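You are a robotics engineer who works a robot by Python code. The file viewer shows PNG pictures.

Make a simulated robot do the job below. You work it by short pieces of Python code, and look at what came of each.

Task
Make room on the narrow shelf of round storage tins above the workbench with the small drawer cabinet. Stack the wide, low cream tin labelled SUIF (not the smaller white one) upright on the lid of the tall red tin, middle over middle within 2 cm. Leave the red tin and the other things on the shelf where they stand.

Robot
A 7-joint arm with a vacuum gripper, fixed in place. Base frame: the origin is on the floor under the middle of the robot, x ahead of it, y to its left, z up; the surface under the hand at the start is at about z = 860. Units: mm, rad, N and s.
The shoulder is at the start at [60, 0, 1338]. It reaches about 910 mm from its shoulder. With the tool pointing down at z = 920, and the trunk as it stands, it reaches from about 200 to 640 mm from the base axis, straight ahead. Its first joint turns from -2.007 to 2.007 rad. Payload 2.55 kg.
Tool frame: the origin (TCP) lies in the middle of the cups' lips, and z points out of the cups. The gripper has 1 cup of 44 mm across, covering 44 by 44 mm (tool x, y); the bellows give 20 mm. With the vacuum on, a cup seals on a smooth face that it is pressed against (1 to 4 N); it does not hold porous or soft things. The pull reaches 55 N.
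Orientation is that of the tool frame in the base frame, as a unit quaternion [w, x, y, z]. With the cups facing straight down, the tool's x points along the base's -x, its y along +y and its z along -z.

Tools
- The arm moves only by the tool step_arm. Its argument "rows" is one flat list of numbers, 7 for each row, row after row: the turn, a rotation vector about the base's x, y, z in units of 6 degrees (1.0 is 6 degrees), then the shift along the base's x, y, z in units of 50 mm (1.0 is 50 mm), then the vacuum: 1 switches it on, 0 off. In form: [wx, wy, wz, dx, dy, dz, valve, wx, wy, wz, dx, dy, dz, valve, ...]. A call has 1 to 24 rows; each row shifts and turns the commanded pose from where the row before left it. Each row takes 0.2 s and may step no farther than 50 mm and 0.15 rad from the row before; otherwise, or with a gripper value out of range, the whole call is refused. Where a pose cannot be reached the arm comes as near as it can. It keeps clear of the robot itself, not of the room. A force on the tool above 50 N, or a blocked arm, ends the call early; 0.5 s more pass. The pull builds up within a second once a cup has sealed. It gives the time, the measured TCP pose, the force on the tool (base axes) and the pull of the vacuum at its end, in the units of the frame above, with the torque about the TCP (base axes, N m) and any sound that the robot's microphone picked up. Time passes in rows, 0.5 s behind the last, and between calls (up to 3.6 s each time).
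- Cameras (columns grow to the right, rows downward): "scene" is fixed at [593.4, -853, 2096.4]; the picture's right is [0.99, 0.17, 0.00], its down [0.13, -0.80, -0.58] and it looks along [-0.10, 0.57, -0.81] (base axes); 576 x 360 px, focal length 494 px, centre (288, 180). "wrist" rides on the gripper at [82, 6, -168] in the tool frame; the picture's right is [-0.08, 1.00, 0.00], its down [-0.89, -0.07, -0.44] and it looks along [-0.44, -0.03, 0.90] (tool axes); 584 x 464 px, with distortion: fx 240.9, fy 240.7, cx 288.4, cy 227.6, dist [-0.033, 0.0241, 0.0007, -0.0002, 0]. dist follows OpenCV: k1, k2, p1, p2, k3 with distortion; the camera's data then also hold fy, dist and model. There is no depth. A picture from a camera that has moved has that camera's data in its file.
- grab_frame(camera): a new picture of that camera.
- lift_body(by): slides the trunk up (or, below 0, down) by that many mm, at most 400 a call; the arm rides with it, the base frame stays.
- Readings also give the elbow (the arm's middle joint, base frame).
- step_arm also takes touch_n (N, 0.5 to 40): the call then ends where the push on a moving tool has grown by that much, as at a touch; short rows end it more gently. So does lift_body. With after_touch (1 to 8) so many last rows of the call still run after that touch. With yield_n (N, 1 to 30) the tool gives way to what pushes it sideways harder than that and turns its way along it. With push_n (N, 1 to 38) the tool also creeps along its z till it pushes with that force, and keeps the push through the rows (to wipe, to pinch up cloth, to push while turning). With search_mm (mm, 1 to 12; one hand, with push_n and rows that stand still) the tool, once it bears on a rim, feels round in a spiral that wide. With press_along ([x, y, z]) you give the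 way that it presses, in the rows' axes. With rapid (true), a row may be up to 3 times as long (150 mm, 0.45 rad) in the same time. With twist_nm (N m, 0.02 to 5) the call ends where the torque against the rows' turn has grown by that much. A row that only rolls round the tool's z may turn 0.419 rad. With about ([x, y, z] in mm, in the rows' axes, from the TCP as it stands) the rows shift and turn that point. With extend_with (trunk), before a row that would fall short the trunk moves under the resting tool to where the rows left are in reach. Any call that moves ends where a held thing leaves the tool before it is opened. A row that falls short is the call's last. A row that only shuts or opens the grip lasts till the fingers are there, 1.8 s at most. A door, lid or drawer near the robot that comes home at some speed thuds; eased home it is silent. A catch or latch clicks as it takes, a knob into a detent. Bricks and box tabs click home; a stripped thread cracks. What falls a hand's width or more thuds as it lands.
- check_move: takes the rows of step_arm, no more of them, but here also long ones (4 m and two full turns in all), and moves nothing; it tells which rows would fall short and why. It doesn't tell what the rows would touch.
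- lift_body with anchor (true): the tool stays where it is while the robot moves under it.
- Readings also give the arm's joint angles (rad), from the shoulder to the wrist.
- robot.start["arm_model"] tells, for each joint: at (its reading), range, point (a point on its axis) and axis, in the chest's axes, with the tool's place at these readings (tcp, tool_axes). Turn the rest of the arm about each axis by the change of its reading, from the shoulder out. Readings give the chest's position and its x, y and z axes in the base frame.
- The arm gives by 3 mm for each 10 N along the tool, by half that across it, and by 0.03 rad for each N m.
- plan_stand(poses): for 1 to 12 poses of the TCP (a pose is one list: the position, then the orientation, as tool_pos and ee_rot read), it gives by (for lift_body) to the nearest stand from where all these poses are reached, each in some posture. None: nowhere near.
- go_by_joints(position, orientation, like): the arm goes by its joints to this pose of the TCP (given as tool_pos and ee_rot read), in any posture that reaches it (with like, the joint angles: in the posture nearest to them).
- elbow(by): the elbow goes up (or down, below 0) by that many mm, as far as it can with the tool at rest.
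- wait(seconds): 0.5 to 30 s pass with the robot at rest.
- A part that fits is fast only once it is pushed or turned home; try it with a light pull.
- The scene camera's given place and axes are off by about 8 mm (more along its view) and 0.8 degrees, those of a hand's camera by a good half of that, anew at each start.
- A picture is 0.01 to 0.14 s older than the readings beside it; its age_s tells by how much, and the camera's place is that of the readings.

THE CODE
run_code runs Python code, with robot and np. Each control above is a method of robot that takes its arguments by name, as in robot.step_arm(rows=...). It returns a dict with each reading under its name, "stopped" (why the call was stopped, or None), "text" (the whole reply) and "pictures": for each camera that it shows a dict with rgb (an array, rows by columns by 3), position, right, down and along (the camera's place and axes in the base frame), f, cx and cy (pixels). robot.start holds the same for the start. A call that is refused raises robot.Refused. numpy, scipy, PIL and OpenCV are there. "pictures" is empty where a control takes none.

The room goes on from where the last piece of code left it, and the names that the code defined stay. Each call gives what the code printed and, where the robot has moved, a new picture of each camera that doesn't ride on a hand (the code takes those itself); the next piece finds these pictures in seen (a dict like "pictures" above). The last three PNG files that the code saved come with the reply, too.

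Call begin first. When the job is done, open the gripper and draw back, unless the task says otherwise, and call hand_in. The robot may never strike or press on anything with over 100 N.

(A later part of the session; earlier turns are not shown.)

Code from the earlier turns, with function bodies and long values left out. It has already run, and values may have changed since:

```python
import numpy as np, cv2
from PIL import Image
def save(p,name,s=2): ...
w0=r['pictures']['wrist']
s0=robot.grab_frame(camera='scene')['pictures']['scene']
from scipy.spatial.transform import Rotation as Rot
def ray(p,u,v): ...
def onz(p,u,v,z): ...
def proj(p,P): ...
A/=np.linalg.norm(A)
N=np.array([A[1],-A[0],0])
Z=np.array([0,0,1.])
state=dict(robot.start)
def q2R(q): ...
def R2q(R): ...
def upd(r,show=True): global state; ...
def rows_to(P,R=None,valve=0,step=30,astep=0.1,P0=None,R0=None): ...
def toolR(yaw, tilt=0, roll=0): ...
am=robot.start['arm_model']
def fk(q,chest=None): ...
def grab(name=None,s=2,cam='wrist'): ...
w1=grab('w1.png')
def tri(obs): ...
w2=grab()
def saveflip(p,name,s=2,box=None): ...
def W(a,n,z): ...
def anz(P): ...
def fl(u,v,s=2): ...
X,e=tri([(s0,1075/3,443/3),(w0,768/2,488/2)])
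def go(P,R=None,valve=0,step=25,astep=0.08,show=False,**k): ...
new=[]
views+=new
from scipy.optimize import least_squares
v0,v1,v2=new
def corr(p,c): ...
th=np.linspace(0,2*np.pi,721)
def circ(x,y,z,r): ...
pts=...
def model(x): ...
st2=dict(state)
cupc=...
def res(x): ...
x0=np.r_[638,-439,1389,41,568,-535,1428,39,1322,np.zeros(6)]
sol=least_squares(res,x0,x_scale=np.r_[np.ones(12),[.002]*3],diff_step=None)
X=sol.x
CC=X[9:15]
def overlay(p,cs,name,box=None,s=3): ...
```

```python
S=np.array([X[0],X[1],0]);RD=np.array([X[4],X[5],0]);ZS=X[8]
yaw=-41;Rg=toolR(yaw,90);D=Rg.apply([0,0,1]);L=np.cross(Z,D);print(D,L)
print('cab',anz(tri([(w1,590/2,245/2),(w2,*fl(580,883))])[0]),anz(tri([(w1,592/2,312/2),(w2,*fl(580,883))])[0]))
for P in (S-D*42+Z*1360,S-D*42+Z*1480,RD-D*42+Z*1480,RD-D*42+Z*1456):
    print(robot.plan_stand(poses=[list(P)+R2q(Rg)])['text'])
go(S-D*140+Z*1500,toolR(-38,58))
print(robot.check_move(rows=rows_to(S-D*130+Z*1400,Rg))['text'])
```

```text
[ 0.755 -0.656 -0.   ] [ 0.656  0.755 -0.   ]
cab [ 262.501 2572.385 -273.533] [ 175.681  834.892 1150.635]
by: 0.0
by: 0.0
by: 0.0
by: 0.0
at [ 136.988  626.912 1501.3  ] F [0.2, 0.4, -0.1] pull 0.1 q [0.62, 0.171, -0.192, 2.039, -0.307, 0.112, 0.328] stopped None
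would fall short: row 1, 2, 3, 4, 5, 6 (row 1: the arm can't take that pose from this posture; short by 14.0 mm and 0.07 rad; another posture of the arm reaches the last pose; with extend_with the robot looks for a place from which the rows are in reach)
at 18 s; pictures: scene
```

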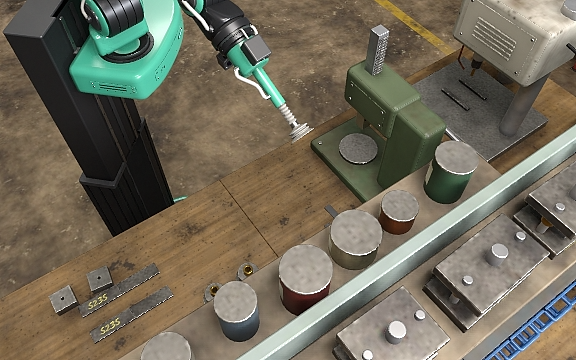

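```python
rng=np.array(am['range'])
def ik(P,R,q0):
    def f(q):
        t,Rm,_=fk(q)
        return np.r_[(t-P),300*(Rot.from_matrix(Rm)*R.inv()).as_rotvec(),0.5*(q-q0)]
    s=least_squares(f,np.clip(q0,rng[:,0]+1e-3,rng[:,1]-1e-3),bounds=(rng[:,0],rng[:,1]))
    return s.x,np.linalg.norm(s.fun[:6])
q0=np.array(state['joint angles'])
Pp=S-D*130+Z*1450
qt,e=ik(Pp,Rg,np.array([0.62,0.2,0,2.2,0,-0.8,0]));print(qt,e)
for t in np.linspace(0,1,6):
    tcp,Rm,pp=fk(q0+(qt-q0)*t);print(anz(tcp),anz(pp[5]))
for P in (S-D*130+Z*1360,S-D*42+Z*1360,RD-D*42+Z*1480): print(ik(P,Rg,qt))
```

```text
[ 0.568  0.33   0.104  2.218  0.167 -1.087 -0.079] 0.0007449832121487061
[ 135.302  628.334 1500.468] [ 104.117  398.295 1644.129]
[ 160.821  641.283 1483.904] [ 108.459  401.008 1602.458]
[ 173.088  649.193 1471.76 ] [ 111.897  398.777 1561.632]
[ 172.09   651.884 1462.542] [ 114.321  391.833 1522.251]
[ 159.225  648.35  1455.317] [ 115.643  380.477 1484.88 ]
[ 137.162  637.242 1450.   ] [ 115.802  365.079 1450.042]
(array([ 0.568,  0.557,  0.209,  2.128,  0.152, -1.327, -0.038]), np.float64(0.0006387370152935546))
(array([ 0.599,  0.74 ,  0.107,  1.844,  0.129, -1.125, -0.057]), np.float64(0.0007562833371243163))
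(array([ 0.881,  0.54 , -0.005,  1.859, -0.223, -0.836,  0.15 ]), np.float64(0.00159055573160132))
at 18 s; pictures: none, as the robot has not moved
```

```python
r=upd(robot.go_by_joints(position=[float(x) for x in Pp],orientation=R2q(Rg),like=[float(x) for x in qt]))
go(S-D*115+Z*1361,Rg)
upd(robot.wait(seconds=0.5))
g0=grab();overlay(corr(g0,CC),list(model(X).values()),'g0.png',(130,100,450,400),3)
```

```text
time_s: 20.7
tool_pos: [544.0, -357.9, 1449.5]
ee_rot: [0.662, 0.246, 0.664, -0.247]
force: [-0.2, -0.5, 0.7]
moment: [0.01, 0.03, 0.01]
pull: 0.0
joint angles: [0.576, 0.347, 0.073, 2.229, 0.157, -1.084, -0.075]
elbow: [186.8, -82.9, 1710.7]
trunk travel left (down, up): [-990.0, 0.0]
chest position: [1.7, -0.9, 1436.3]
chest axes: [[1.0, 0.0, -0.0005], [0.0, 1.0, -0.0002], [0.0005, 0.0002, 1.0]]
at [ 137.706  653.141 1361.3  ] F [1.0, 0.0, 0.7] pull 0.1 q [0.581, 0.592, 0.175, 2.089, 0.138, -1.292, -0.035] stopped None
time_s: 22.5
tool_pos: [555.9, -369.1, 1361.0]
ee_rot: [0.665, 0.248, 0.661, -0.245]
force: [-0.3, 0.2, 0.7]
mean force: [-0.27, -0.03, -0.19]
moment: [0.03, 0.01, -0.01]
pull: 0.0
joint angles: [0.583, 0.592, 0.175, 2.087, 0.138, -1.29, -0.035]
elbow: [245.8, -122.2, 1653.3]
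trunk travel left (down, up): [-990.0, 0.0]
chest position: [0.8, -0.5, 1436.3]
chest axes: [[1.0, 0.0, -0.0008], [0.0, 1.0, -0.0001], [0.0008, 0.0001, 1.0]]
at 22 s; pictures: scene, g0.png
```

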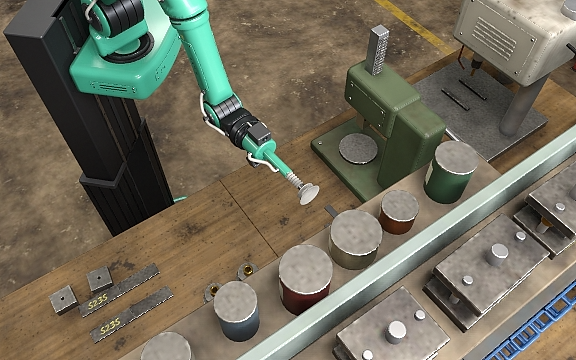

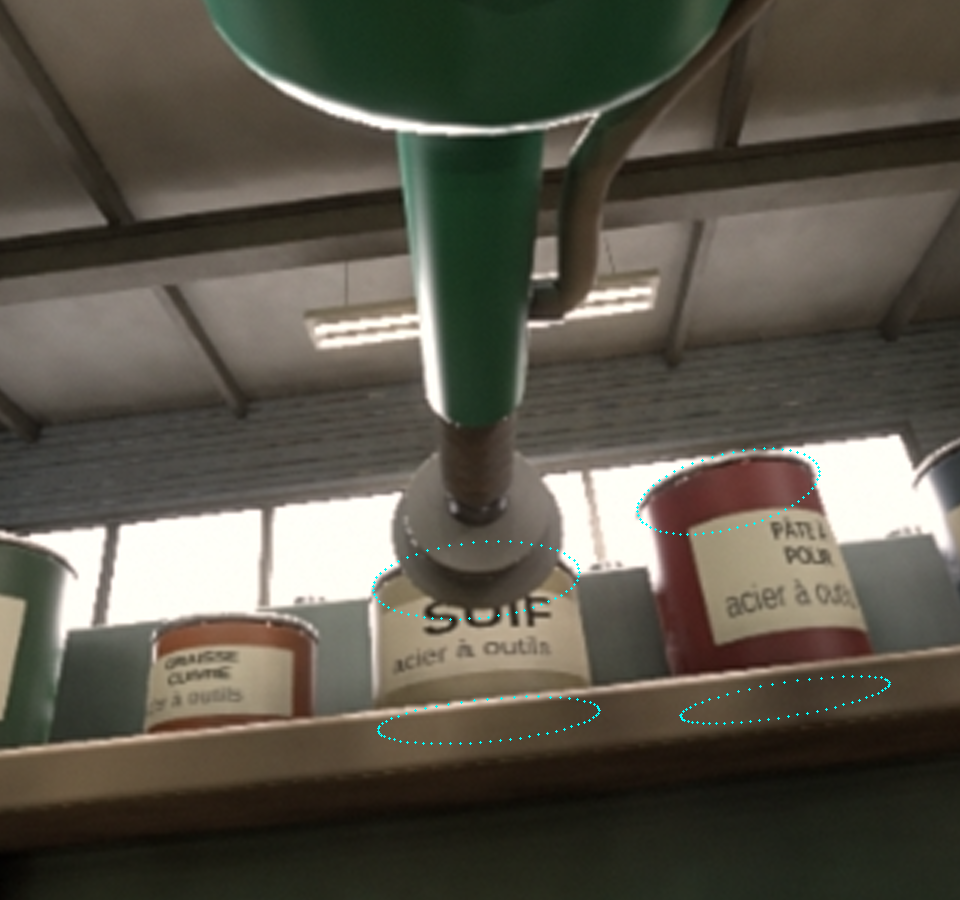

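```python
def g0px(u,v): return (450-(u+.5)/3-.5, 400-(v+.5)/3-.5)
obs=[(g0,g0px(10,753)),(g0,g0px(500,699)),(g0,g0px(940,648)),(v2,fl(100,808)),(v2,fl(600,903)),(v0,fl(700,903)),(v0,fl(1000,728)),(w2,fl(300,805)),(w2,fl(900,730))]
def rs(x):
    o=[]
    a=np.linspace(-400,500,1801)
    ln=a[:,None]*A+(x[0]+x[1]*a)[:,None]*N+x[2]*Z
    for p,uv in obs: o.append(np.min(np.linalg.norm(proj(corr(p,CC),ln)-np.array(uv),axis=1)))
    return np.array(o)
s=least_squares(rs,[700,0,1331],x_scale=[1,.002,1],loss='soft_l1');print(s.x,s.fun)
go(S-D*60+Z*1361,Rg,step=15)
upd(robot.wait(seconds=0.5),False)
g1=grab();overlay(corr(g1,CC),list(model(X).values()),'g1.png',(170,130,430,340),4)
s1=grab(cam='scene');overlay(s1,[],'s1.png',(270,160,420,320),6)
```

```text
[ 707.765   -0.006 1326.943] [ 1.768  0.043  1.29   0.186 11.53   0.627  0.847  6.531  0.994]
at [ 142.699  708.255 1361.5  ] F [-0.6, 0.1, 0.6] pull 0.1 q [0.595, 0.696, 0.126, 1.904, 0.136, -1.157, -0.058] stopped None
at 24 s; pictures: scene, g1.png, s1.png
```

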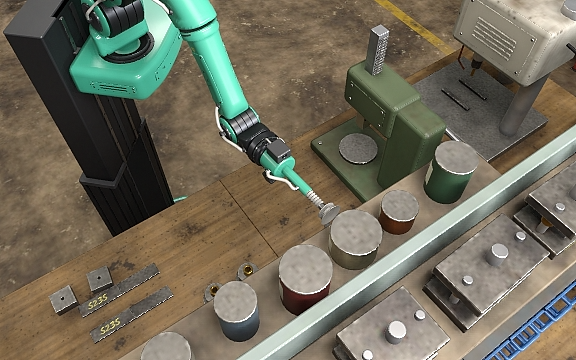

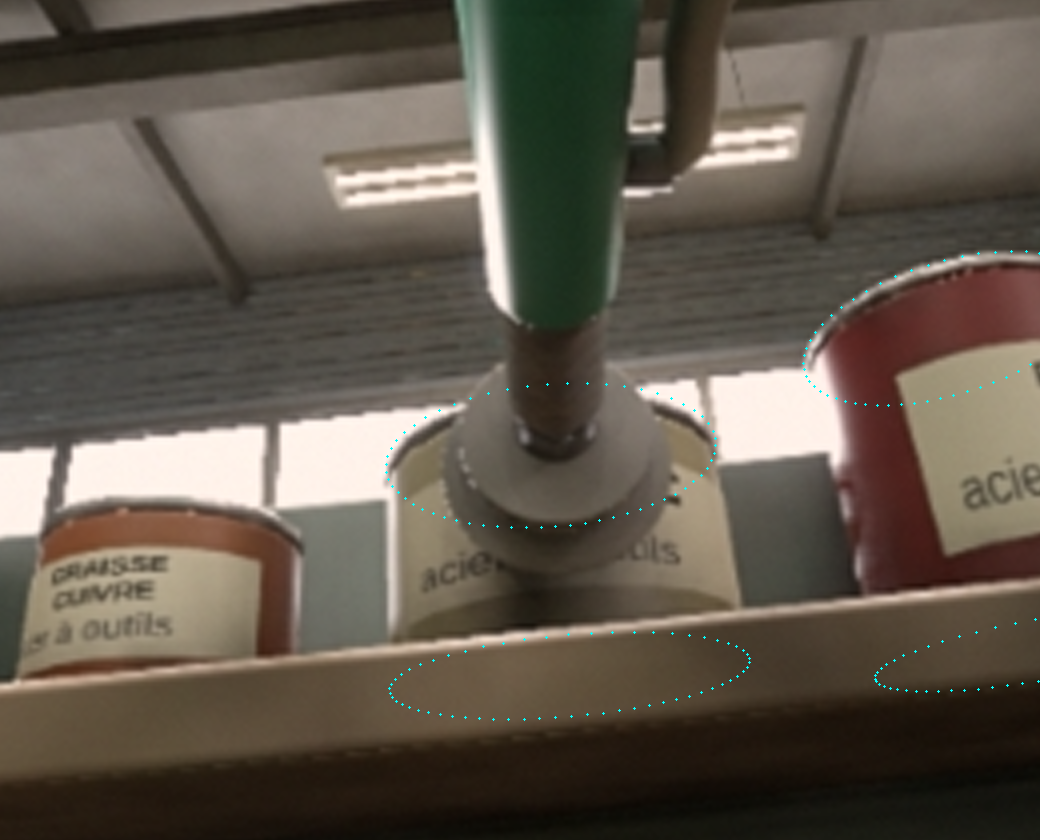

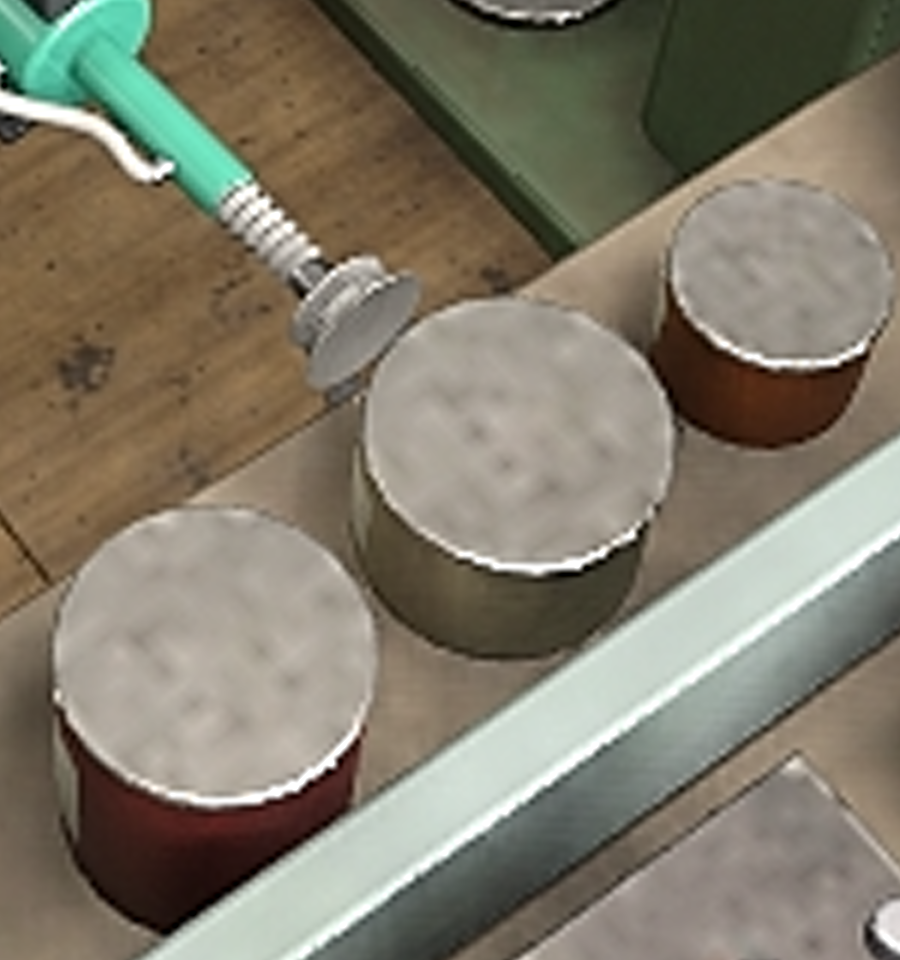

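```python
def mv(d,valve,n=1,rot=(0,0,0),hold=0,**k):
    row=[float(x) for x in list(np.array(rot)/n/6)+list(np.array(d)/n/50)]+[valve]
    r=upd(robot.step_arm(rows=row*n+([0,0,0,0,0,0,valve]*hold),**k),False)
    P=np.array(r['tool_pos']);F=np.array(r.get('mean force',r['force']))
    print('d_to_S %.1f lat %.1f z %.1f'%((S-P)@D,(P-S)@L,P[2]),'F(D,L,Z)',np.array([F@D,F@L,F[2]]),'M',r['moment'],'pull',r['pull'],'stop',r['stopped'],r.get('sound',''))
    return r
P=np.array(state['tool_pos'])
mv(S-D*48+Z*1359.5-P,1,3,hold=3)
for i in range(6):
    r=mv(D*2.5,1,1,hold=4)
    if r['pull']>5 or np.array(r.get('mean force',r['force']))@D<-4: break
print(r['text'])
g2=grab();overlay(corr(g2,CC),list(model(X).values()),'g2.png',(170,130,430,340),4)
s2=grab(cam='scene');overlay(s2,[],'s2.png',(270,160,420,320),6)
```

```text
d_to_S 49.3 lat 1.3 z 1361.0 F(D,L,Z) [0.203 0.163 0.07 ] M [-0.03, -0.01, 0.01] pull 0.1 stop None 
d_to_S 46.8 lat 1.4 z 1360.2 F(D,L,Z) [0.073 0.037 0.02 ] M [-0.01, 0.01, -0.02] pull 0.1 stop None 
d_to_S 44.5 lat 1.0 z 1359.2 F(D,L,Z) [0.136 0.012 0.21 ] M [0.02, -0.03, 0.0] pull 0.0 stop None 
d_to_S 44.4 lat 0.7 z 1360.3 F(D,L,Z) [ 0.113 -0.008 -2.21 ] M [0.01, 0.02, -0.06] pull 55.3 stop None 
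time_s: 29.5
tool_pos: [609.6, -413.9, 1360.3]
ee_rot: [0.66, 0.249, 0.664, -0.25]
force: [-0.1, 0.3, -2.3]
mean force: [0.08, -0.08, -2.21]
moment: [0.01, 0.02, -0.06]
pull: 55.3
joint angles: [0.606, 0.761, 0.105, 1.81, 0.131, -1.098, -0.059]
elbow: [266.1, -142.2, 1624.8]
joints allow a turn about the tool's z of: [2.967, -2.793]
trunk travel left (down, up): [-990.0, 0.0]
chest position: [-4.2, 9.2, 1435.4]
chest axes: [[1.0, 0.0, 0.0035], [0.0, 1.0, -0.0065], [-0.0035, 0.0065, 1.0]]
at 30 s; pictures: scene, g2.png, s2.png
```

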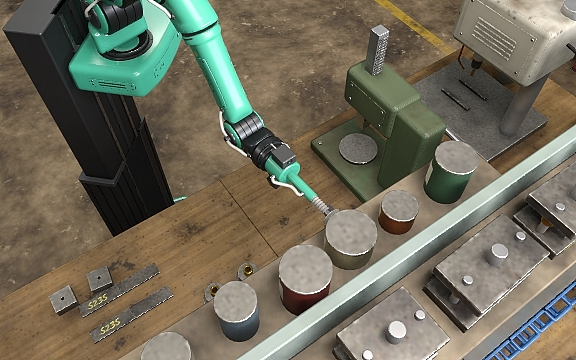

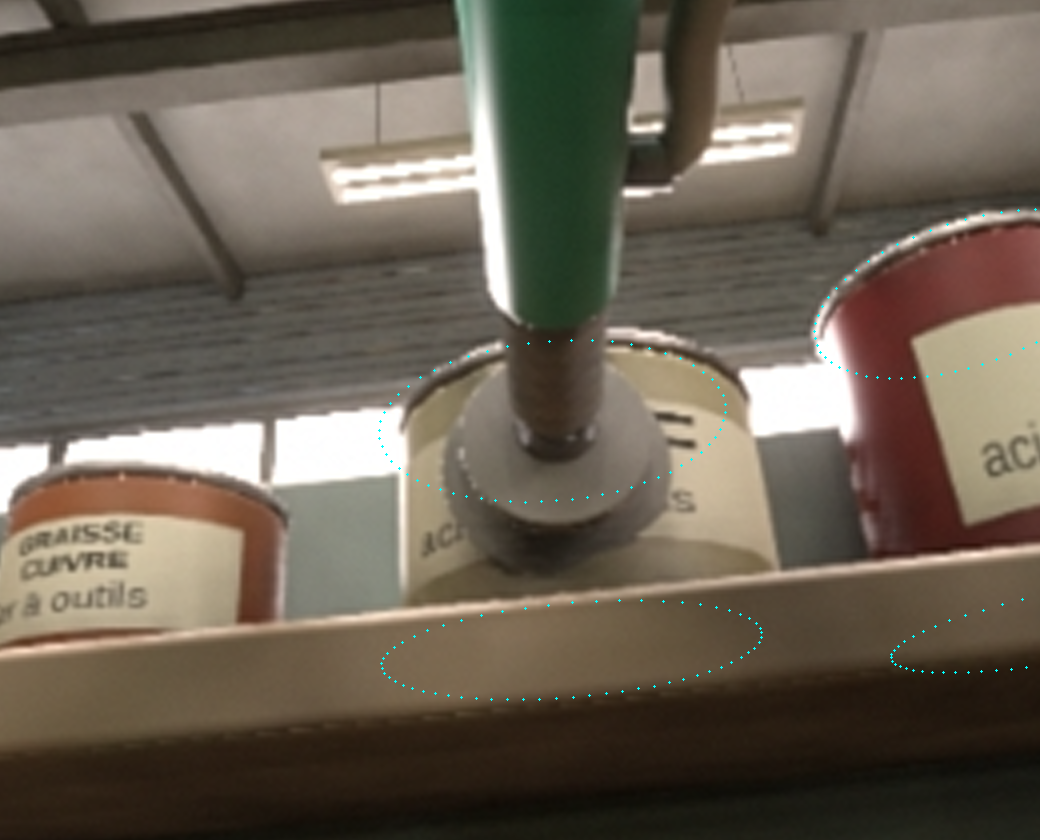

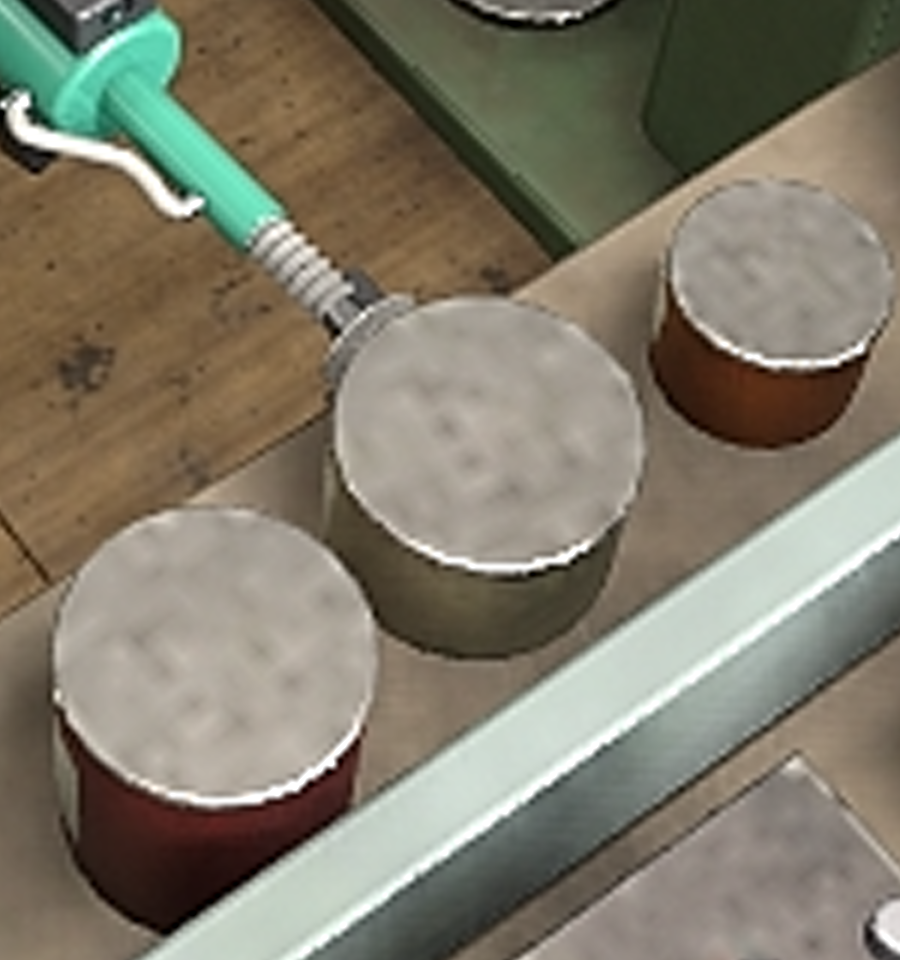

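```python
for i in range(2):
    r=upd(robot.wait(seconds=1.0))
g3=grab();saveflip(g3,'g3.png',2)
s3=grab(cam='scene');save(s3,'s3.png',3)
```

```text
time_s: 30.5
tool_pos: [610.1, -414.3, 1360.4]
ee_rot: [0.66, 0.249, 0.663, -0.25]
force: [-0.6, 1.0, -3.7]
mean force: [0.18, -0.12, -2.89]
moment: [0.06, 0.03, -0.07]
pull: 54.8
joint angles: [0.606, 0.761, 0.105, 1.81, 0.131, -1.096, -0.059]
elbow: [266.1, -142.2, 1624.8]
trunk travel left (down, up): [-990.0, 0.0]
chest position: [-3.9, 9.0, 1435.4]
chest axes: [[1.0, 0.0, 0.0033], [0.0, 1.0, -0.0062], [-0.0033, 0.0062, 1.0]]
time_s: 31.5
tool_pos: [610.1, -414.3, 1360.4]
ee_rot: [0.661, 0.249, 0.663, -0.25]
force: [0.6, -0.5, -3.4]
mean force: [-0.1, -0.02, -2.92]
moment: [0.02, 0.07, -0.06]
pull: 54.7
joint angles: [0.606, 0.761, 0.105, 1.81, 0.131, -1.098, -0.059]
elbow: [266.1, -142.2, 1624.8]
trunk travel left (down, up): [-990.0, 0.0]
chest position: [-3.9, 9.0, 1435.4]
chest axes: [[1.0, 0.0, 0.0033], [0.0, 1.0, -0.0062], [-0.0033, 0.0062, 1.0]]
at 32 s; pictures: scene, g3.png, s3.png
```

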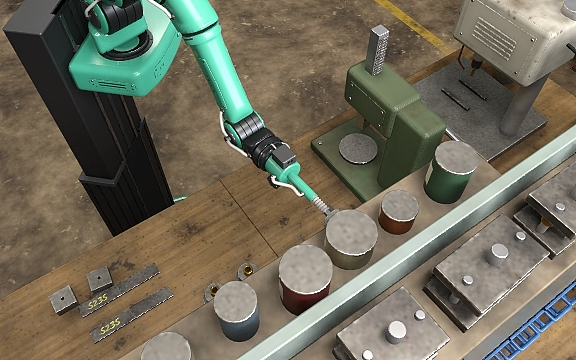

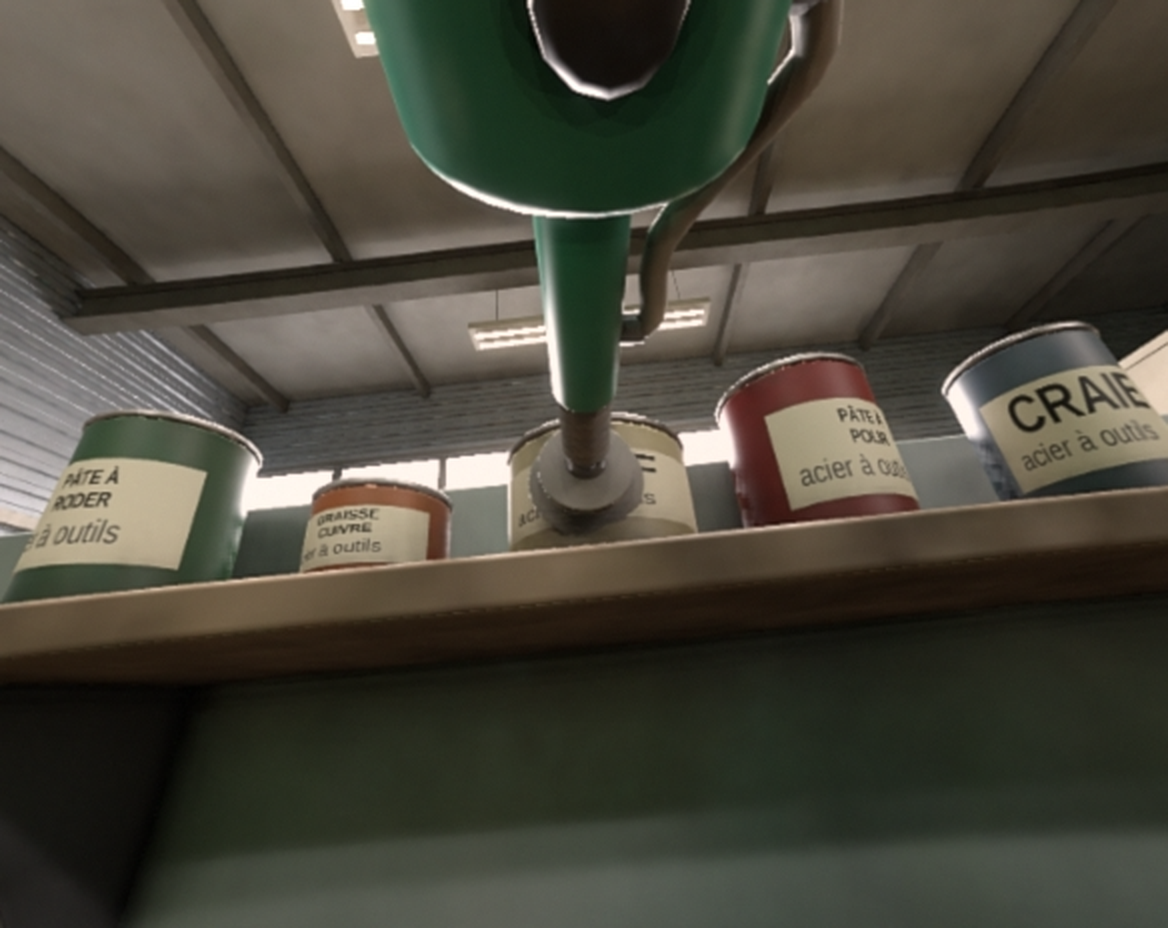

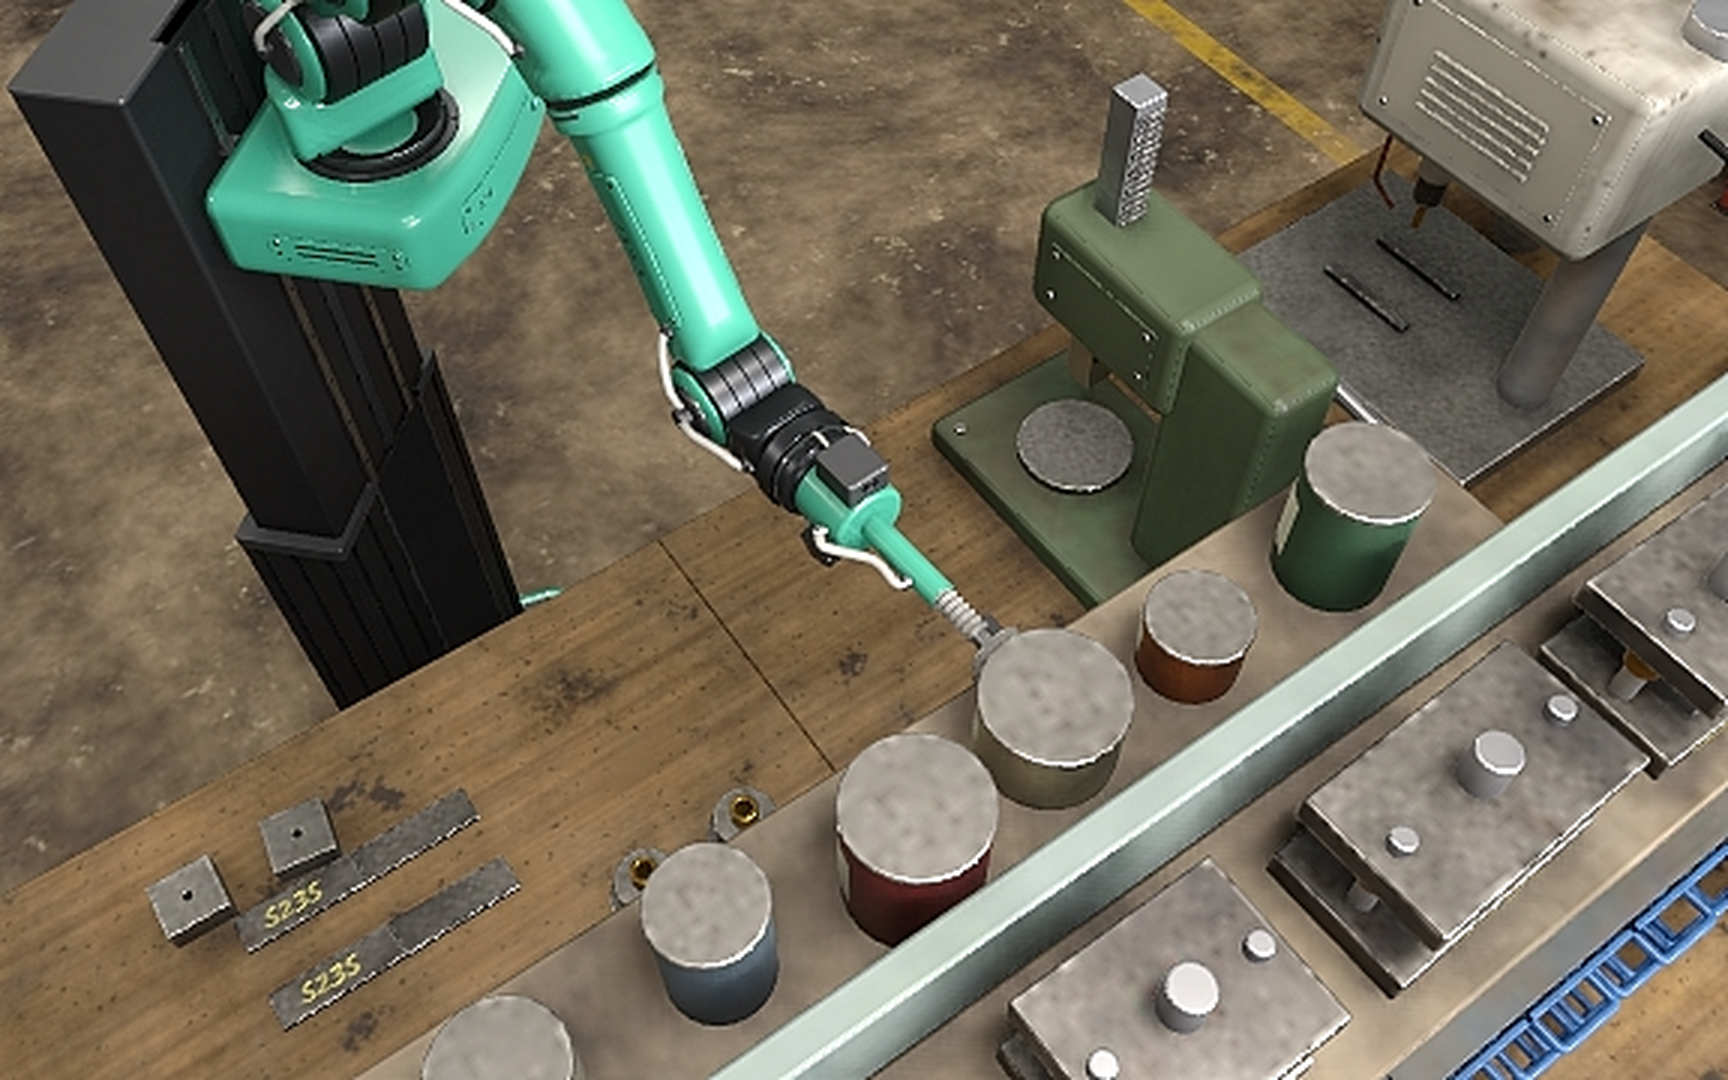

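```python
r=mv(Z*15,1,5,hold=4);print(r['text'])
g4=grab();overlay(corr(g4,CC),[],'g4.png',(170,130,430,340),4)
```

```text
d_to_S 39.0 lat 1.8 z 1375.0 F(D,L,Z) [-0.144 -0.032 -3.63 ] M [0.12, 0.11, -0.07] pull 54.7 stop None 
time_s: 34.2
tool_pos: [614.4, -416.6, 1375.0]
ee_rot: [0.659, 0.249, 0.664, -0.25]
force: [0.7, -0.5, -3.7]
mean force: [-0.13, 0.07, -3.63]
moment: [0.12, 0.11, -0.07]
pull: 54.7
joint angles: [0.607, 0.733, 0.093, 1.81, 0.133, -1.058, -0.065]
elbow: [260.8, -138.2, 1632.4]
joints allow a turn about the tool's z of: [2.967, -2.793]
trunk travel left (down, up): [-990.0, 0.0]
chest position: [-3.8, 9.0, 1435.4]
chest axes: [[1.0, 0.0, 0.0032], [0.0, 1.0, -0.0062], [-0.0032, 0.0062, 1.0]]
at 34 s; pictures: scene, g4.png
```

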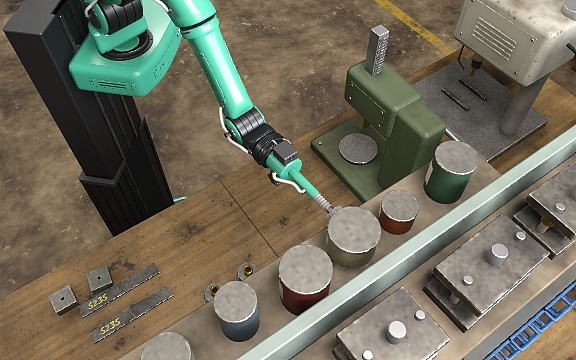

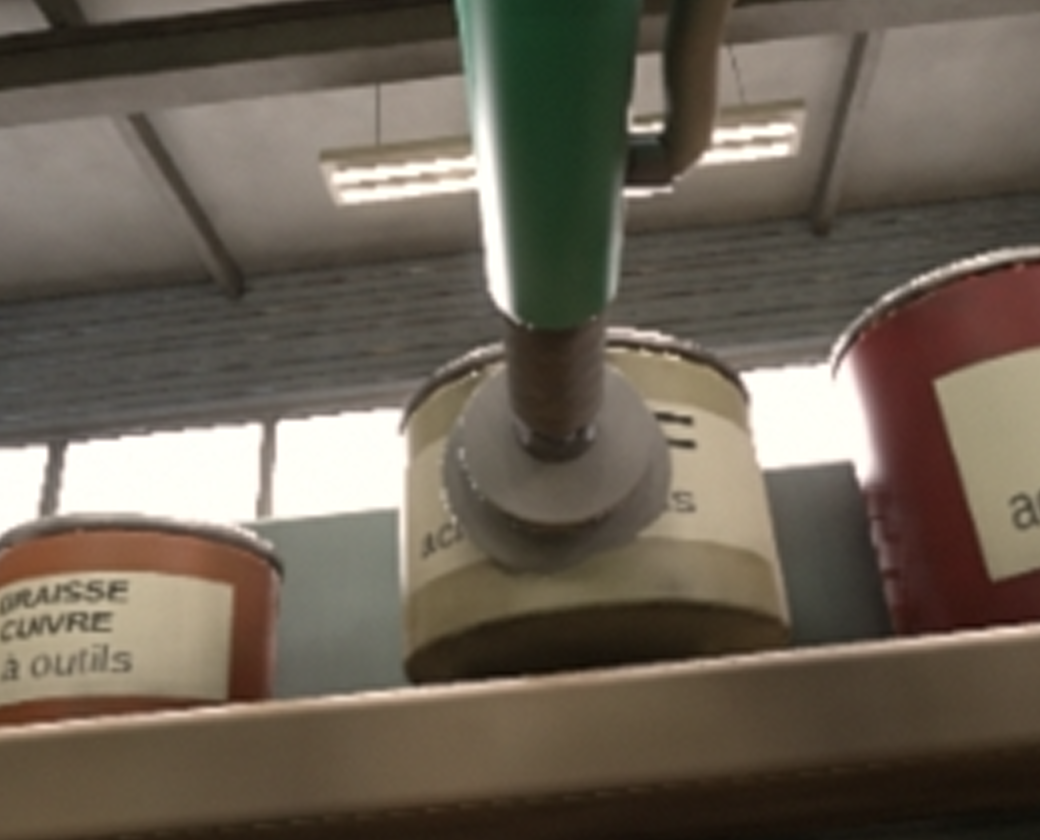

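```python
r=mv(Z*112,1,16,hold=4);print(r['text'])
st5=dict(state)
g5=grab();overlay(corr(g5,CC),[model(X)[('red','top')]],'g5.png',(140,60,400,320),4)
s5=grab(cam='scene');overlay(s5,[],'s5.png',(270,160,420,320),6)
```

```text
d_to_S 41.9 lat 0.1 z 1486.7 F(D,L,Z) [ 0.041  0.075 -3.37 ] M [0.1, 0.08, -0.04] pull 54.1 stop None 
time_s: 38.2
tool_pos: [611.1, -416.0, 1486.7]
ee_rot: [0.66, 0.249, 0.663, -0.25]
force: [0.6, -0.4, -3.2]
mean force: [0.08, 0.03, -3.37]
moment: [0.1, 0.08, -0.04]
pull: 54.1
joint angles: [0.607, 0.515, 0.017, 1.855, 0.157, -0.81, -0.108]
elbow: [215.0, -108.4, 1691.0]
joints allow a turn about the tool's z of: [3.142, -2.793]
trunk travel left (down, up): [-990.0, 0.0]
chest position: [-5.5, 10.2, 1436.1]
chest axes: [[1.0, 0.0, 0.0039], [0.0, 1.0, -0.007], [-0.0039, 0.007, 1.0]]
at 38 s; pictures: scene, g5.png, s5.png
```

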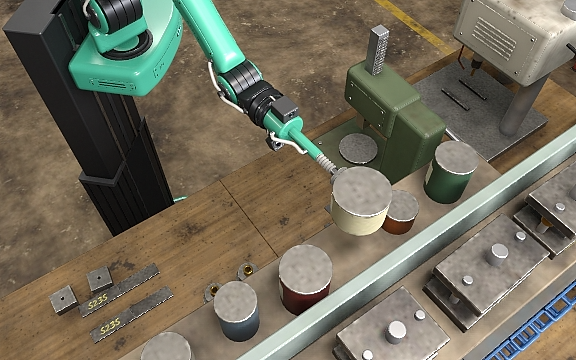

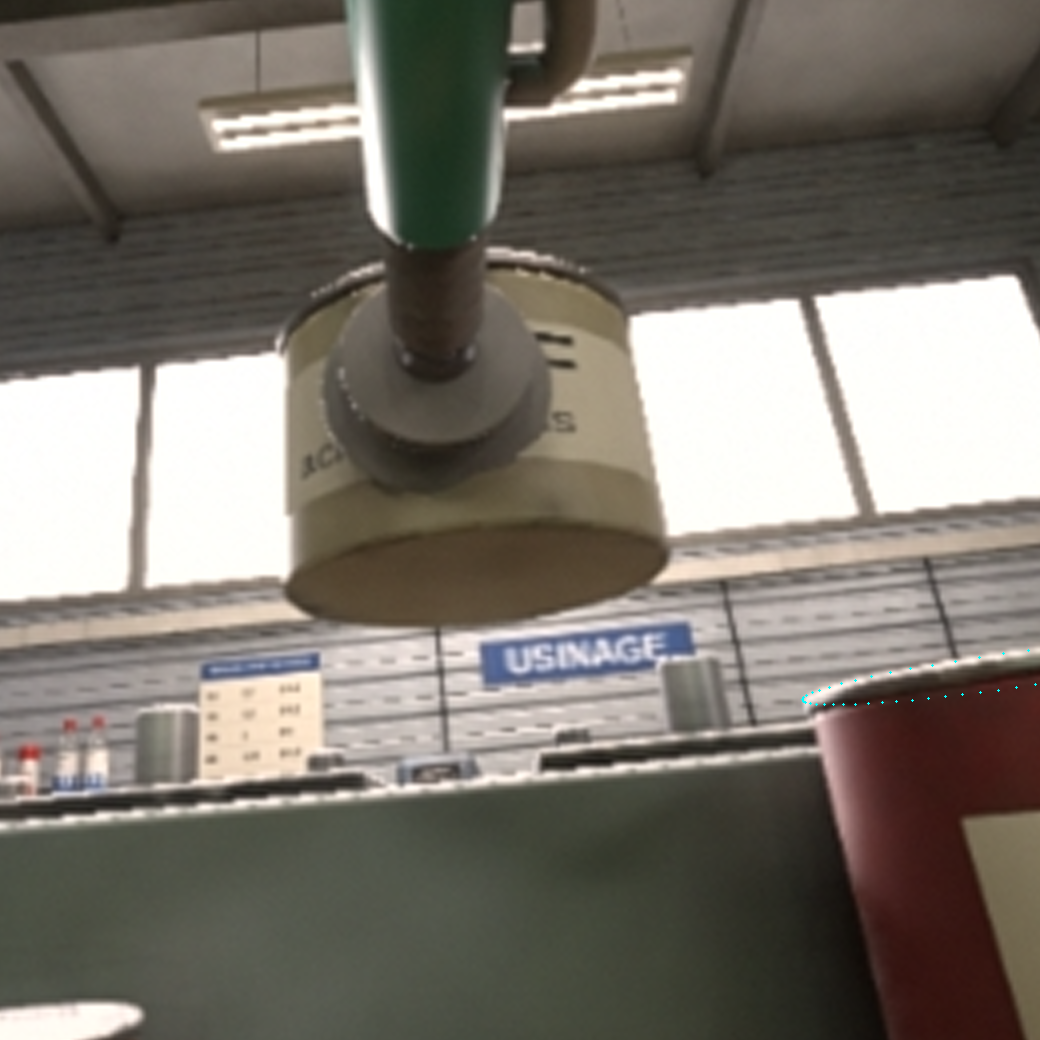

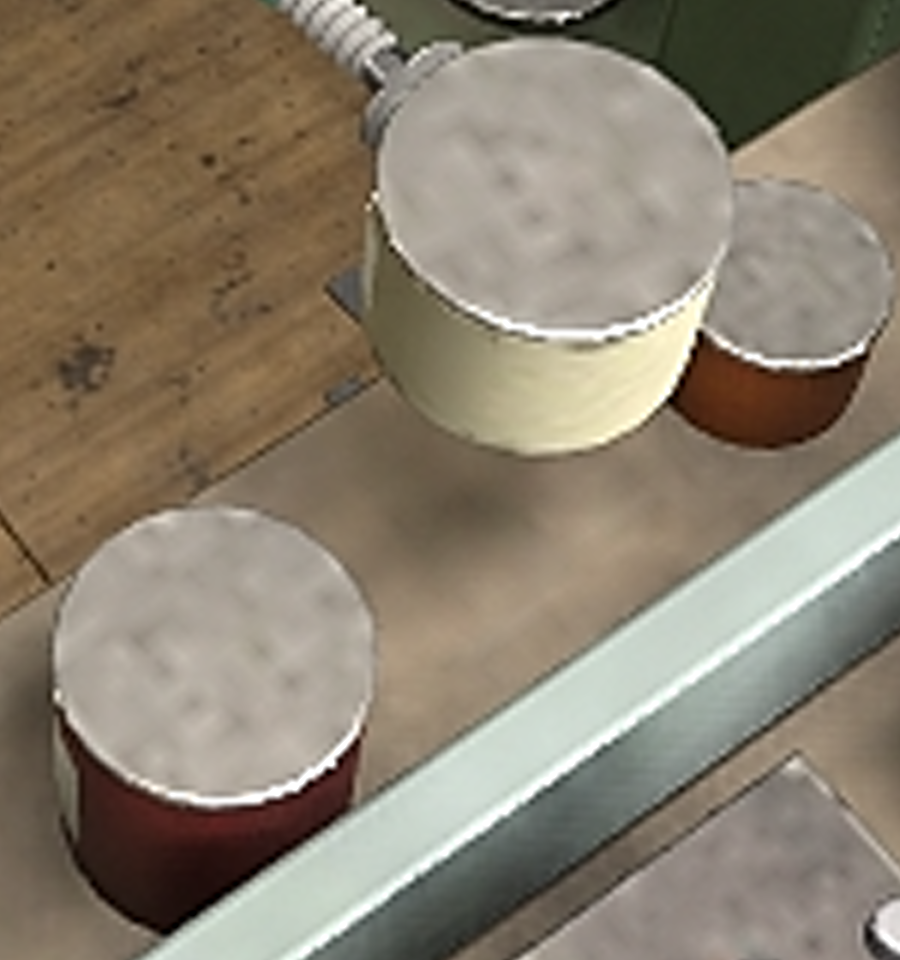

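```python
def bpx(u,v,box,s): return (box[2]-(u+.5)/s-.5, box[3]-(v+.5)/s-.5)
bx=(140,60,400,320)
bot=[(285,590),(320,560),(400,536),(500,524),(600,526),(669,553),(620,593),(540,616),(440,626),(340,620)]
top=[(279,346),(310,300),(360,272),(500,250),(570,262),(629,308)]
P5=np.array(st5['tool_pos']);p5=corr(g5,CC)
def tinc(x,P):
    c=P+x[0]*D+x[1]*L+x[2]*Z
    Rt=Rot.from_rotvec(x[3]*D+x[4]*L)
    return [c+Rt.apply(circ(0,0,0,x[5])),c+Rt.apply(circ(0,0,x[6],x[5]+0.9))]
def rs(x):
    b,t=tinc(x,P5);o=[]
    for cs,uv in((b,bot),(t,top)):
        pr=proj(p5,cs)
        for u,v in uv:o.append(np.min(np.linalg.norm(pr-np.array(bpx(u,v,bx,4)),axis=1)))
    return np.r_[np.array(o)/.5,(x[5]-42)/0.7,(x[6]-57.5)/2,x[3]/.02,x[4]/.02]
s=least_squares(rs,[40,-6,-29,0,0,42,57],x_scale=[1,1,1,.01,.01,1,1]);H=s.x;print(H,s.fun)
print('from scene: ',onz(s0,270+520/6,160+433/6,1388)-onz(s0,270+489/6,160+433/6,1388))
overlay(p5,tinc(H,P5),'h.png',bx,4)
```

```text
[ 41.009  -5.332 -32.171   0.001   0.01   41.797  58.542] [ 0.165  0.098  0.297  0.133  0.402  0.583  0.742  0.575  0.391  0.207  0.431  0.561  0.246  0.3    0.5    0.734 -0.29   0.521  0.049  0.503]
from scene:  [8.341 1.399 0.   ]
at 38 s; pictures: h.png
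```

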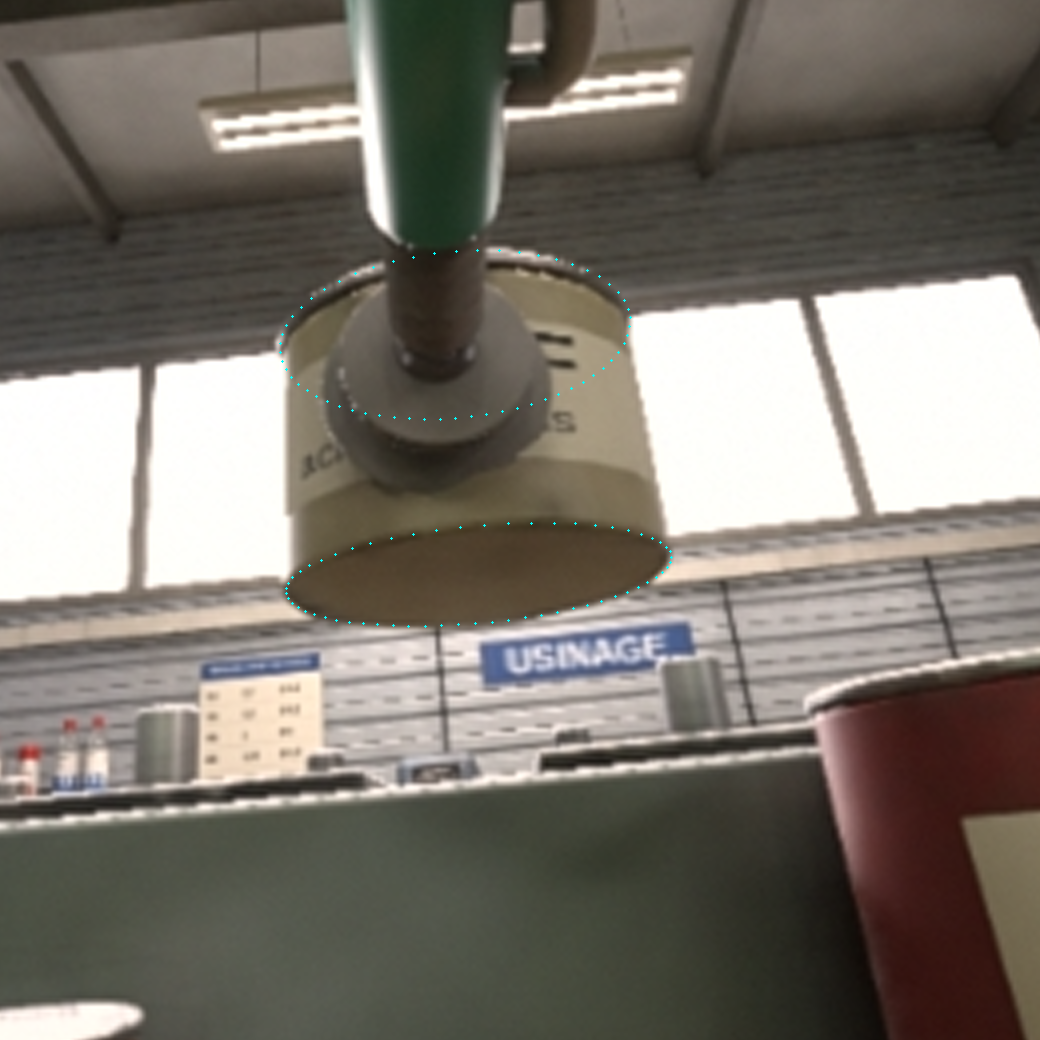

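```python
def wall_pts(p,us,vr):
    im=p['rgb'][::-1,::-1].astype(float).sum(2);o=[]
    for u,(a,b) in zip(us,vr):
        col=im[a:b,u-1:u+2].mean(1);g=np.diff(col);i=np.argmin(g)
        w=np.clip(-g[max(i-1,0):i+2],0,None);vv=a+(np.arange(max(i-1,0),max(i-1,0)+len(w))*w).sum()/w.sum()+.5
        o.append((p,(583-u,463-vv)))
    return o
obs=wall_pts(v1,[50,150,250,420],[(318,332),(310,325),(300,315),(283,297)])+wall_pts(v0,[50,150,250],[(348,362),(328,342),(305,320)])+wall_pts(v2,[150,250,400,540],[(291,302),(294,304),(298,308),(300,312)])+wall_pts(w2,[50,200,300],[(305,316),(295,304),(284,296)])
obs+=[(g5,bpx(20,826,bx,4)),(g5,bpx(400,793,bx,4)),(g5,bpx(780,756,bx,4))]
def rs(x):
    a=np.linspace(-500,600,2201)
    ln=a[:,None]*A+(x[0]+x[1]*a)[:,None]*N+x[2]*Z
    return np.array([np.min(np.linalg.norm(proj(corr(p,CC),ln)-np.array(uv),axis=1)) for p,uv in obs])
s=least_squares(rs,[835,0,1430],x_scale=[1,.002,1],loss='soft_l1');print(s.x,s.fun)
```

```text
[ 843.662   -0.019 1416.674] [0.706 0.294 0.815 1.419 0.36  0.104 0.258 0.612 0.852 0.207 1.182 0.104 0.44  0.622 0.12  0.106 0.44 ]
at 38 s; pictures: none, as the robot has not moved
```

```python
RC=np.array([573.4,-541.0,0])
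Pt=RC-40*D+5.5*L
def rep():
    P=np.array(state['tool_pos']);e=P-Pt
    print('err D %.1f L %.1f  z %.1f'%(e@D,e@L,P[2]),'rot err deg',np.degrees((q2R(state['ee_rot'])*Rg.inv()).as_rotvec()))
go(Pt+Z*1487,Rg,valve=1,step=8)
upd(robot.wait(seconds=1),False);rep()
g6=grab();P6=np.array(state['tool_pos']);overlay(corr(g6,CC),[model(X)[('red','top')]]+tinc(H,P6),'g6.png',(160,30,420,310),4)
s6=grab(cam='scene');overlay(s6,[],'s6.png',(240,180,390,340),6)
```

```text
at [  32.38   749.144 1484.9  ] F [1.2, 0.5, -2.6] pull 54.4 q [0.869, 0.559, 0.019, 1.782, -0.215, -0.796, 0.152] stopped None
err D 1.5 L 0.4  z 1485.2 rot err deg [-0.18  -0.019 -0.046]
at 43 s; pictures: scene, g6.png, s6.png
```

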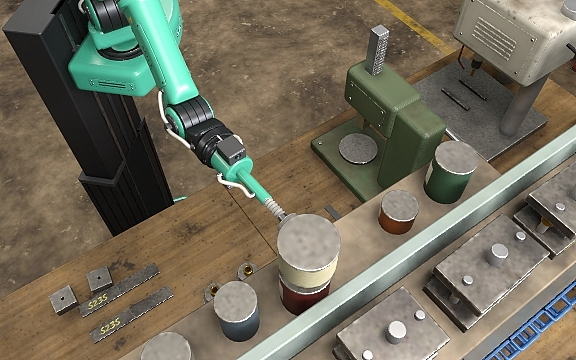

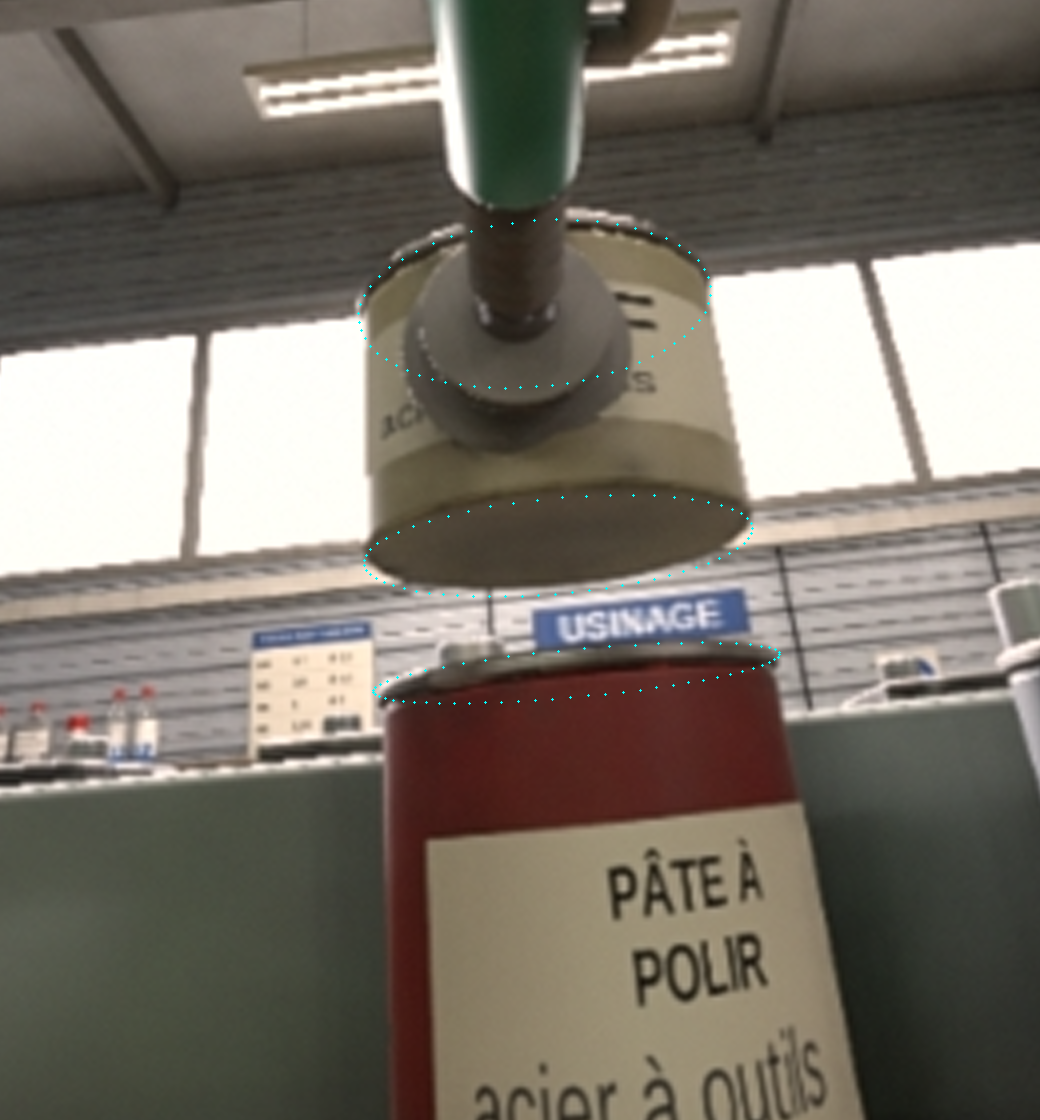

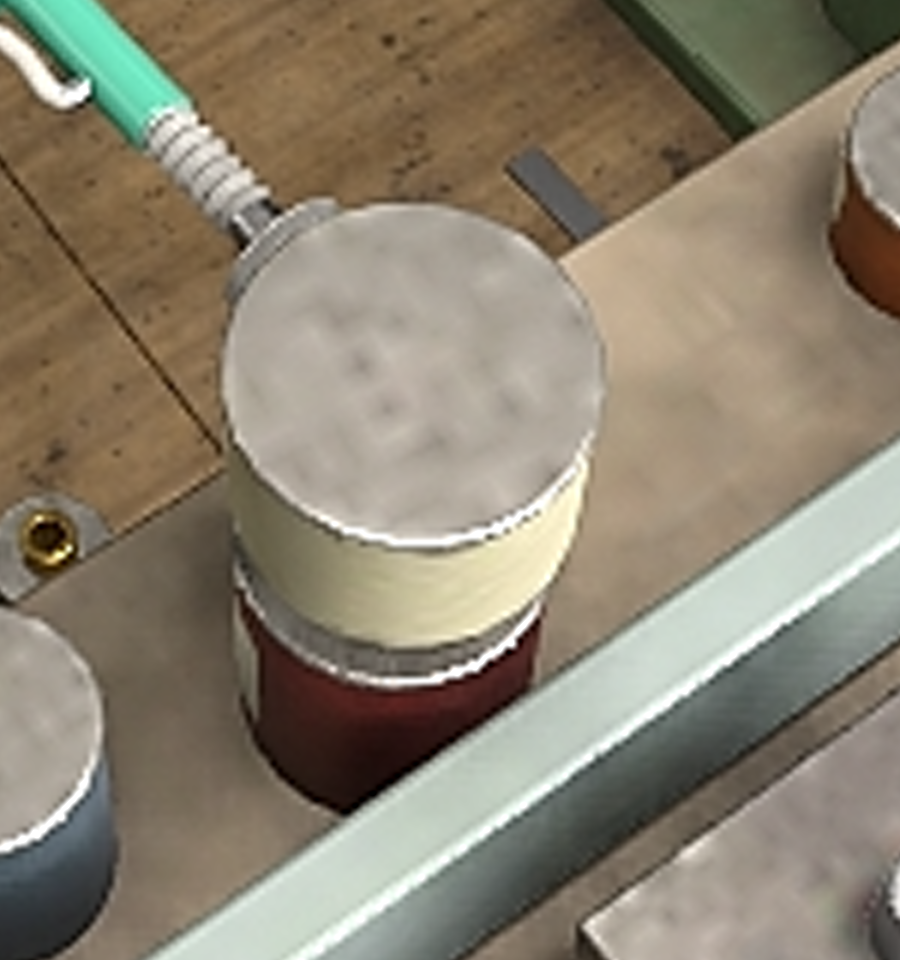

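```python
redc=onz(s0,270+215/6-.5,160+654/6-.5,1427)
d=onz(s0,240+414/6-.5,180+373/6-.5,1485.2+26.5)-redc;print('scene offset D,L',d@D,d@L)
P=np.array(state['tool_pos'])
mv(Pt+Z*1466-P-1.0*D,1,6,hold=5);rep()
g7=grab();overlay(corr(g7,CC),[],'g7.png',(160,80,420,310),4)
s7=grab(cam='scene');overlay(s7,[],'s7.png',(240,180,390,340),6)
```

```text
scene offset D,L 2.0465924906850472 0.6249593464060402
d_to_S 30.0 lat -112.3 z 1469.1 F(D,L,Z) [ 0.079  0.122 -3.45 ] M [0.1, 0.05, -0.05] pull 55.1 stop None 
err D -1.6 L 1.2  z 1469.1 rot err deg [-0.104 -0.048  0.03 ]
at 45 s; pictures: scene, g7.png, s7.png
```

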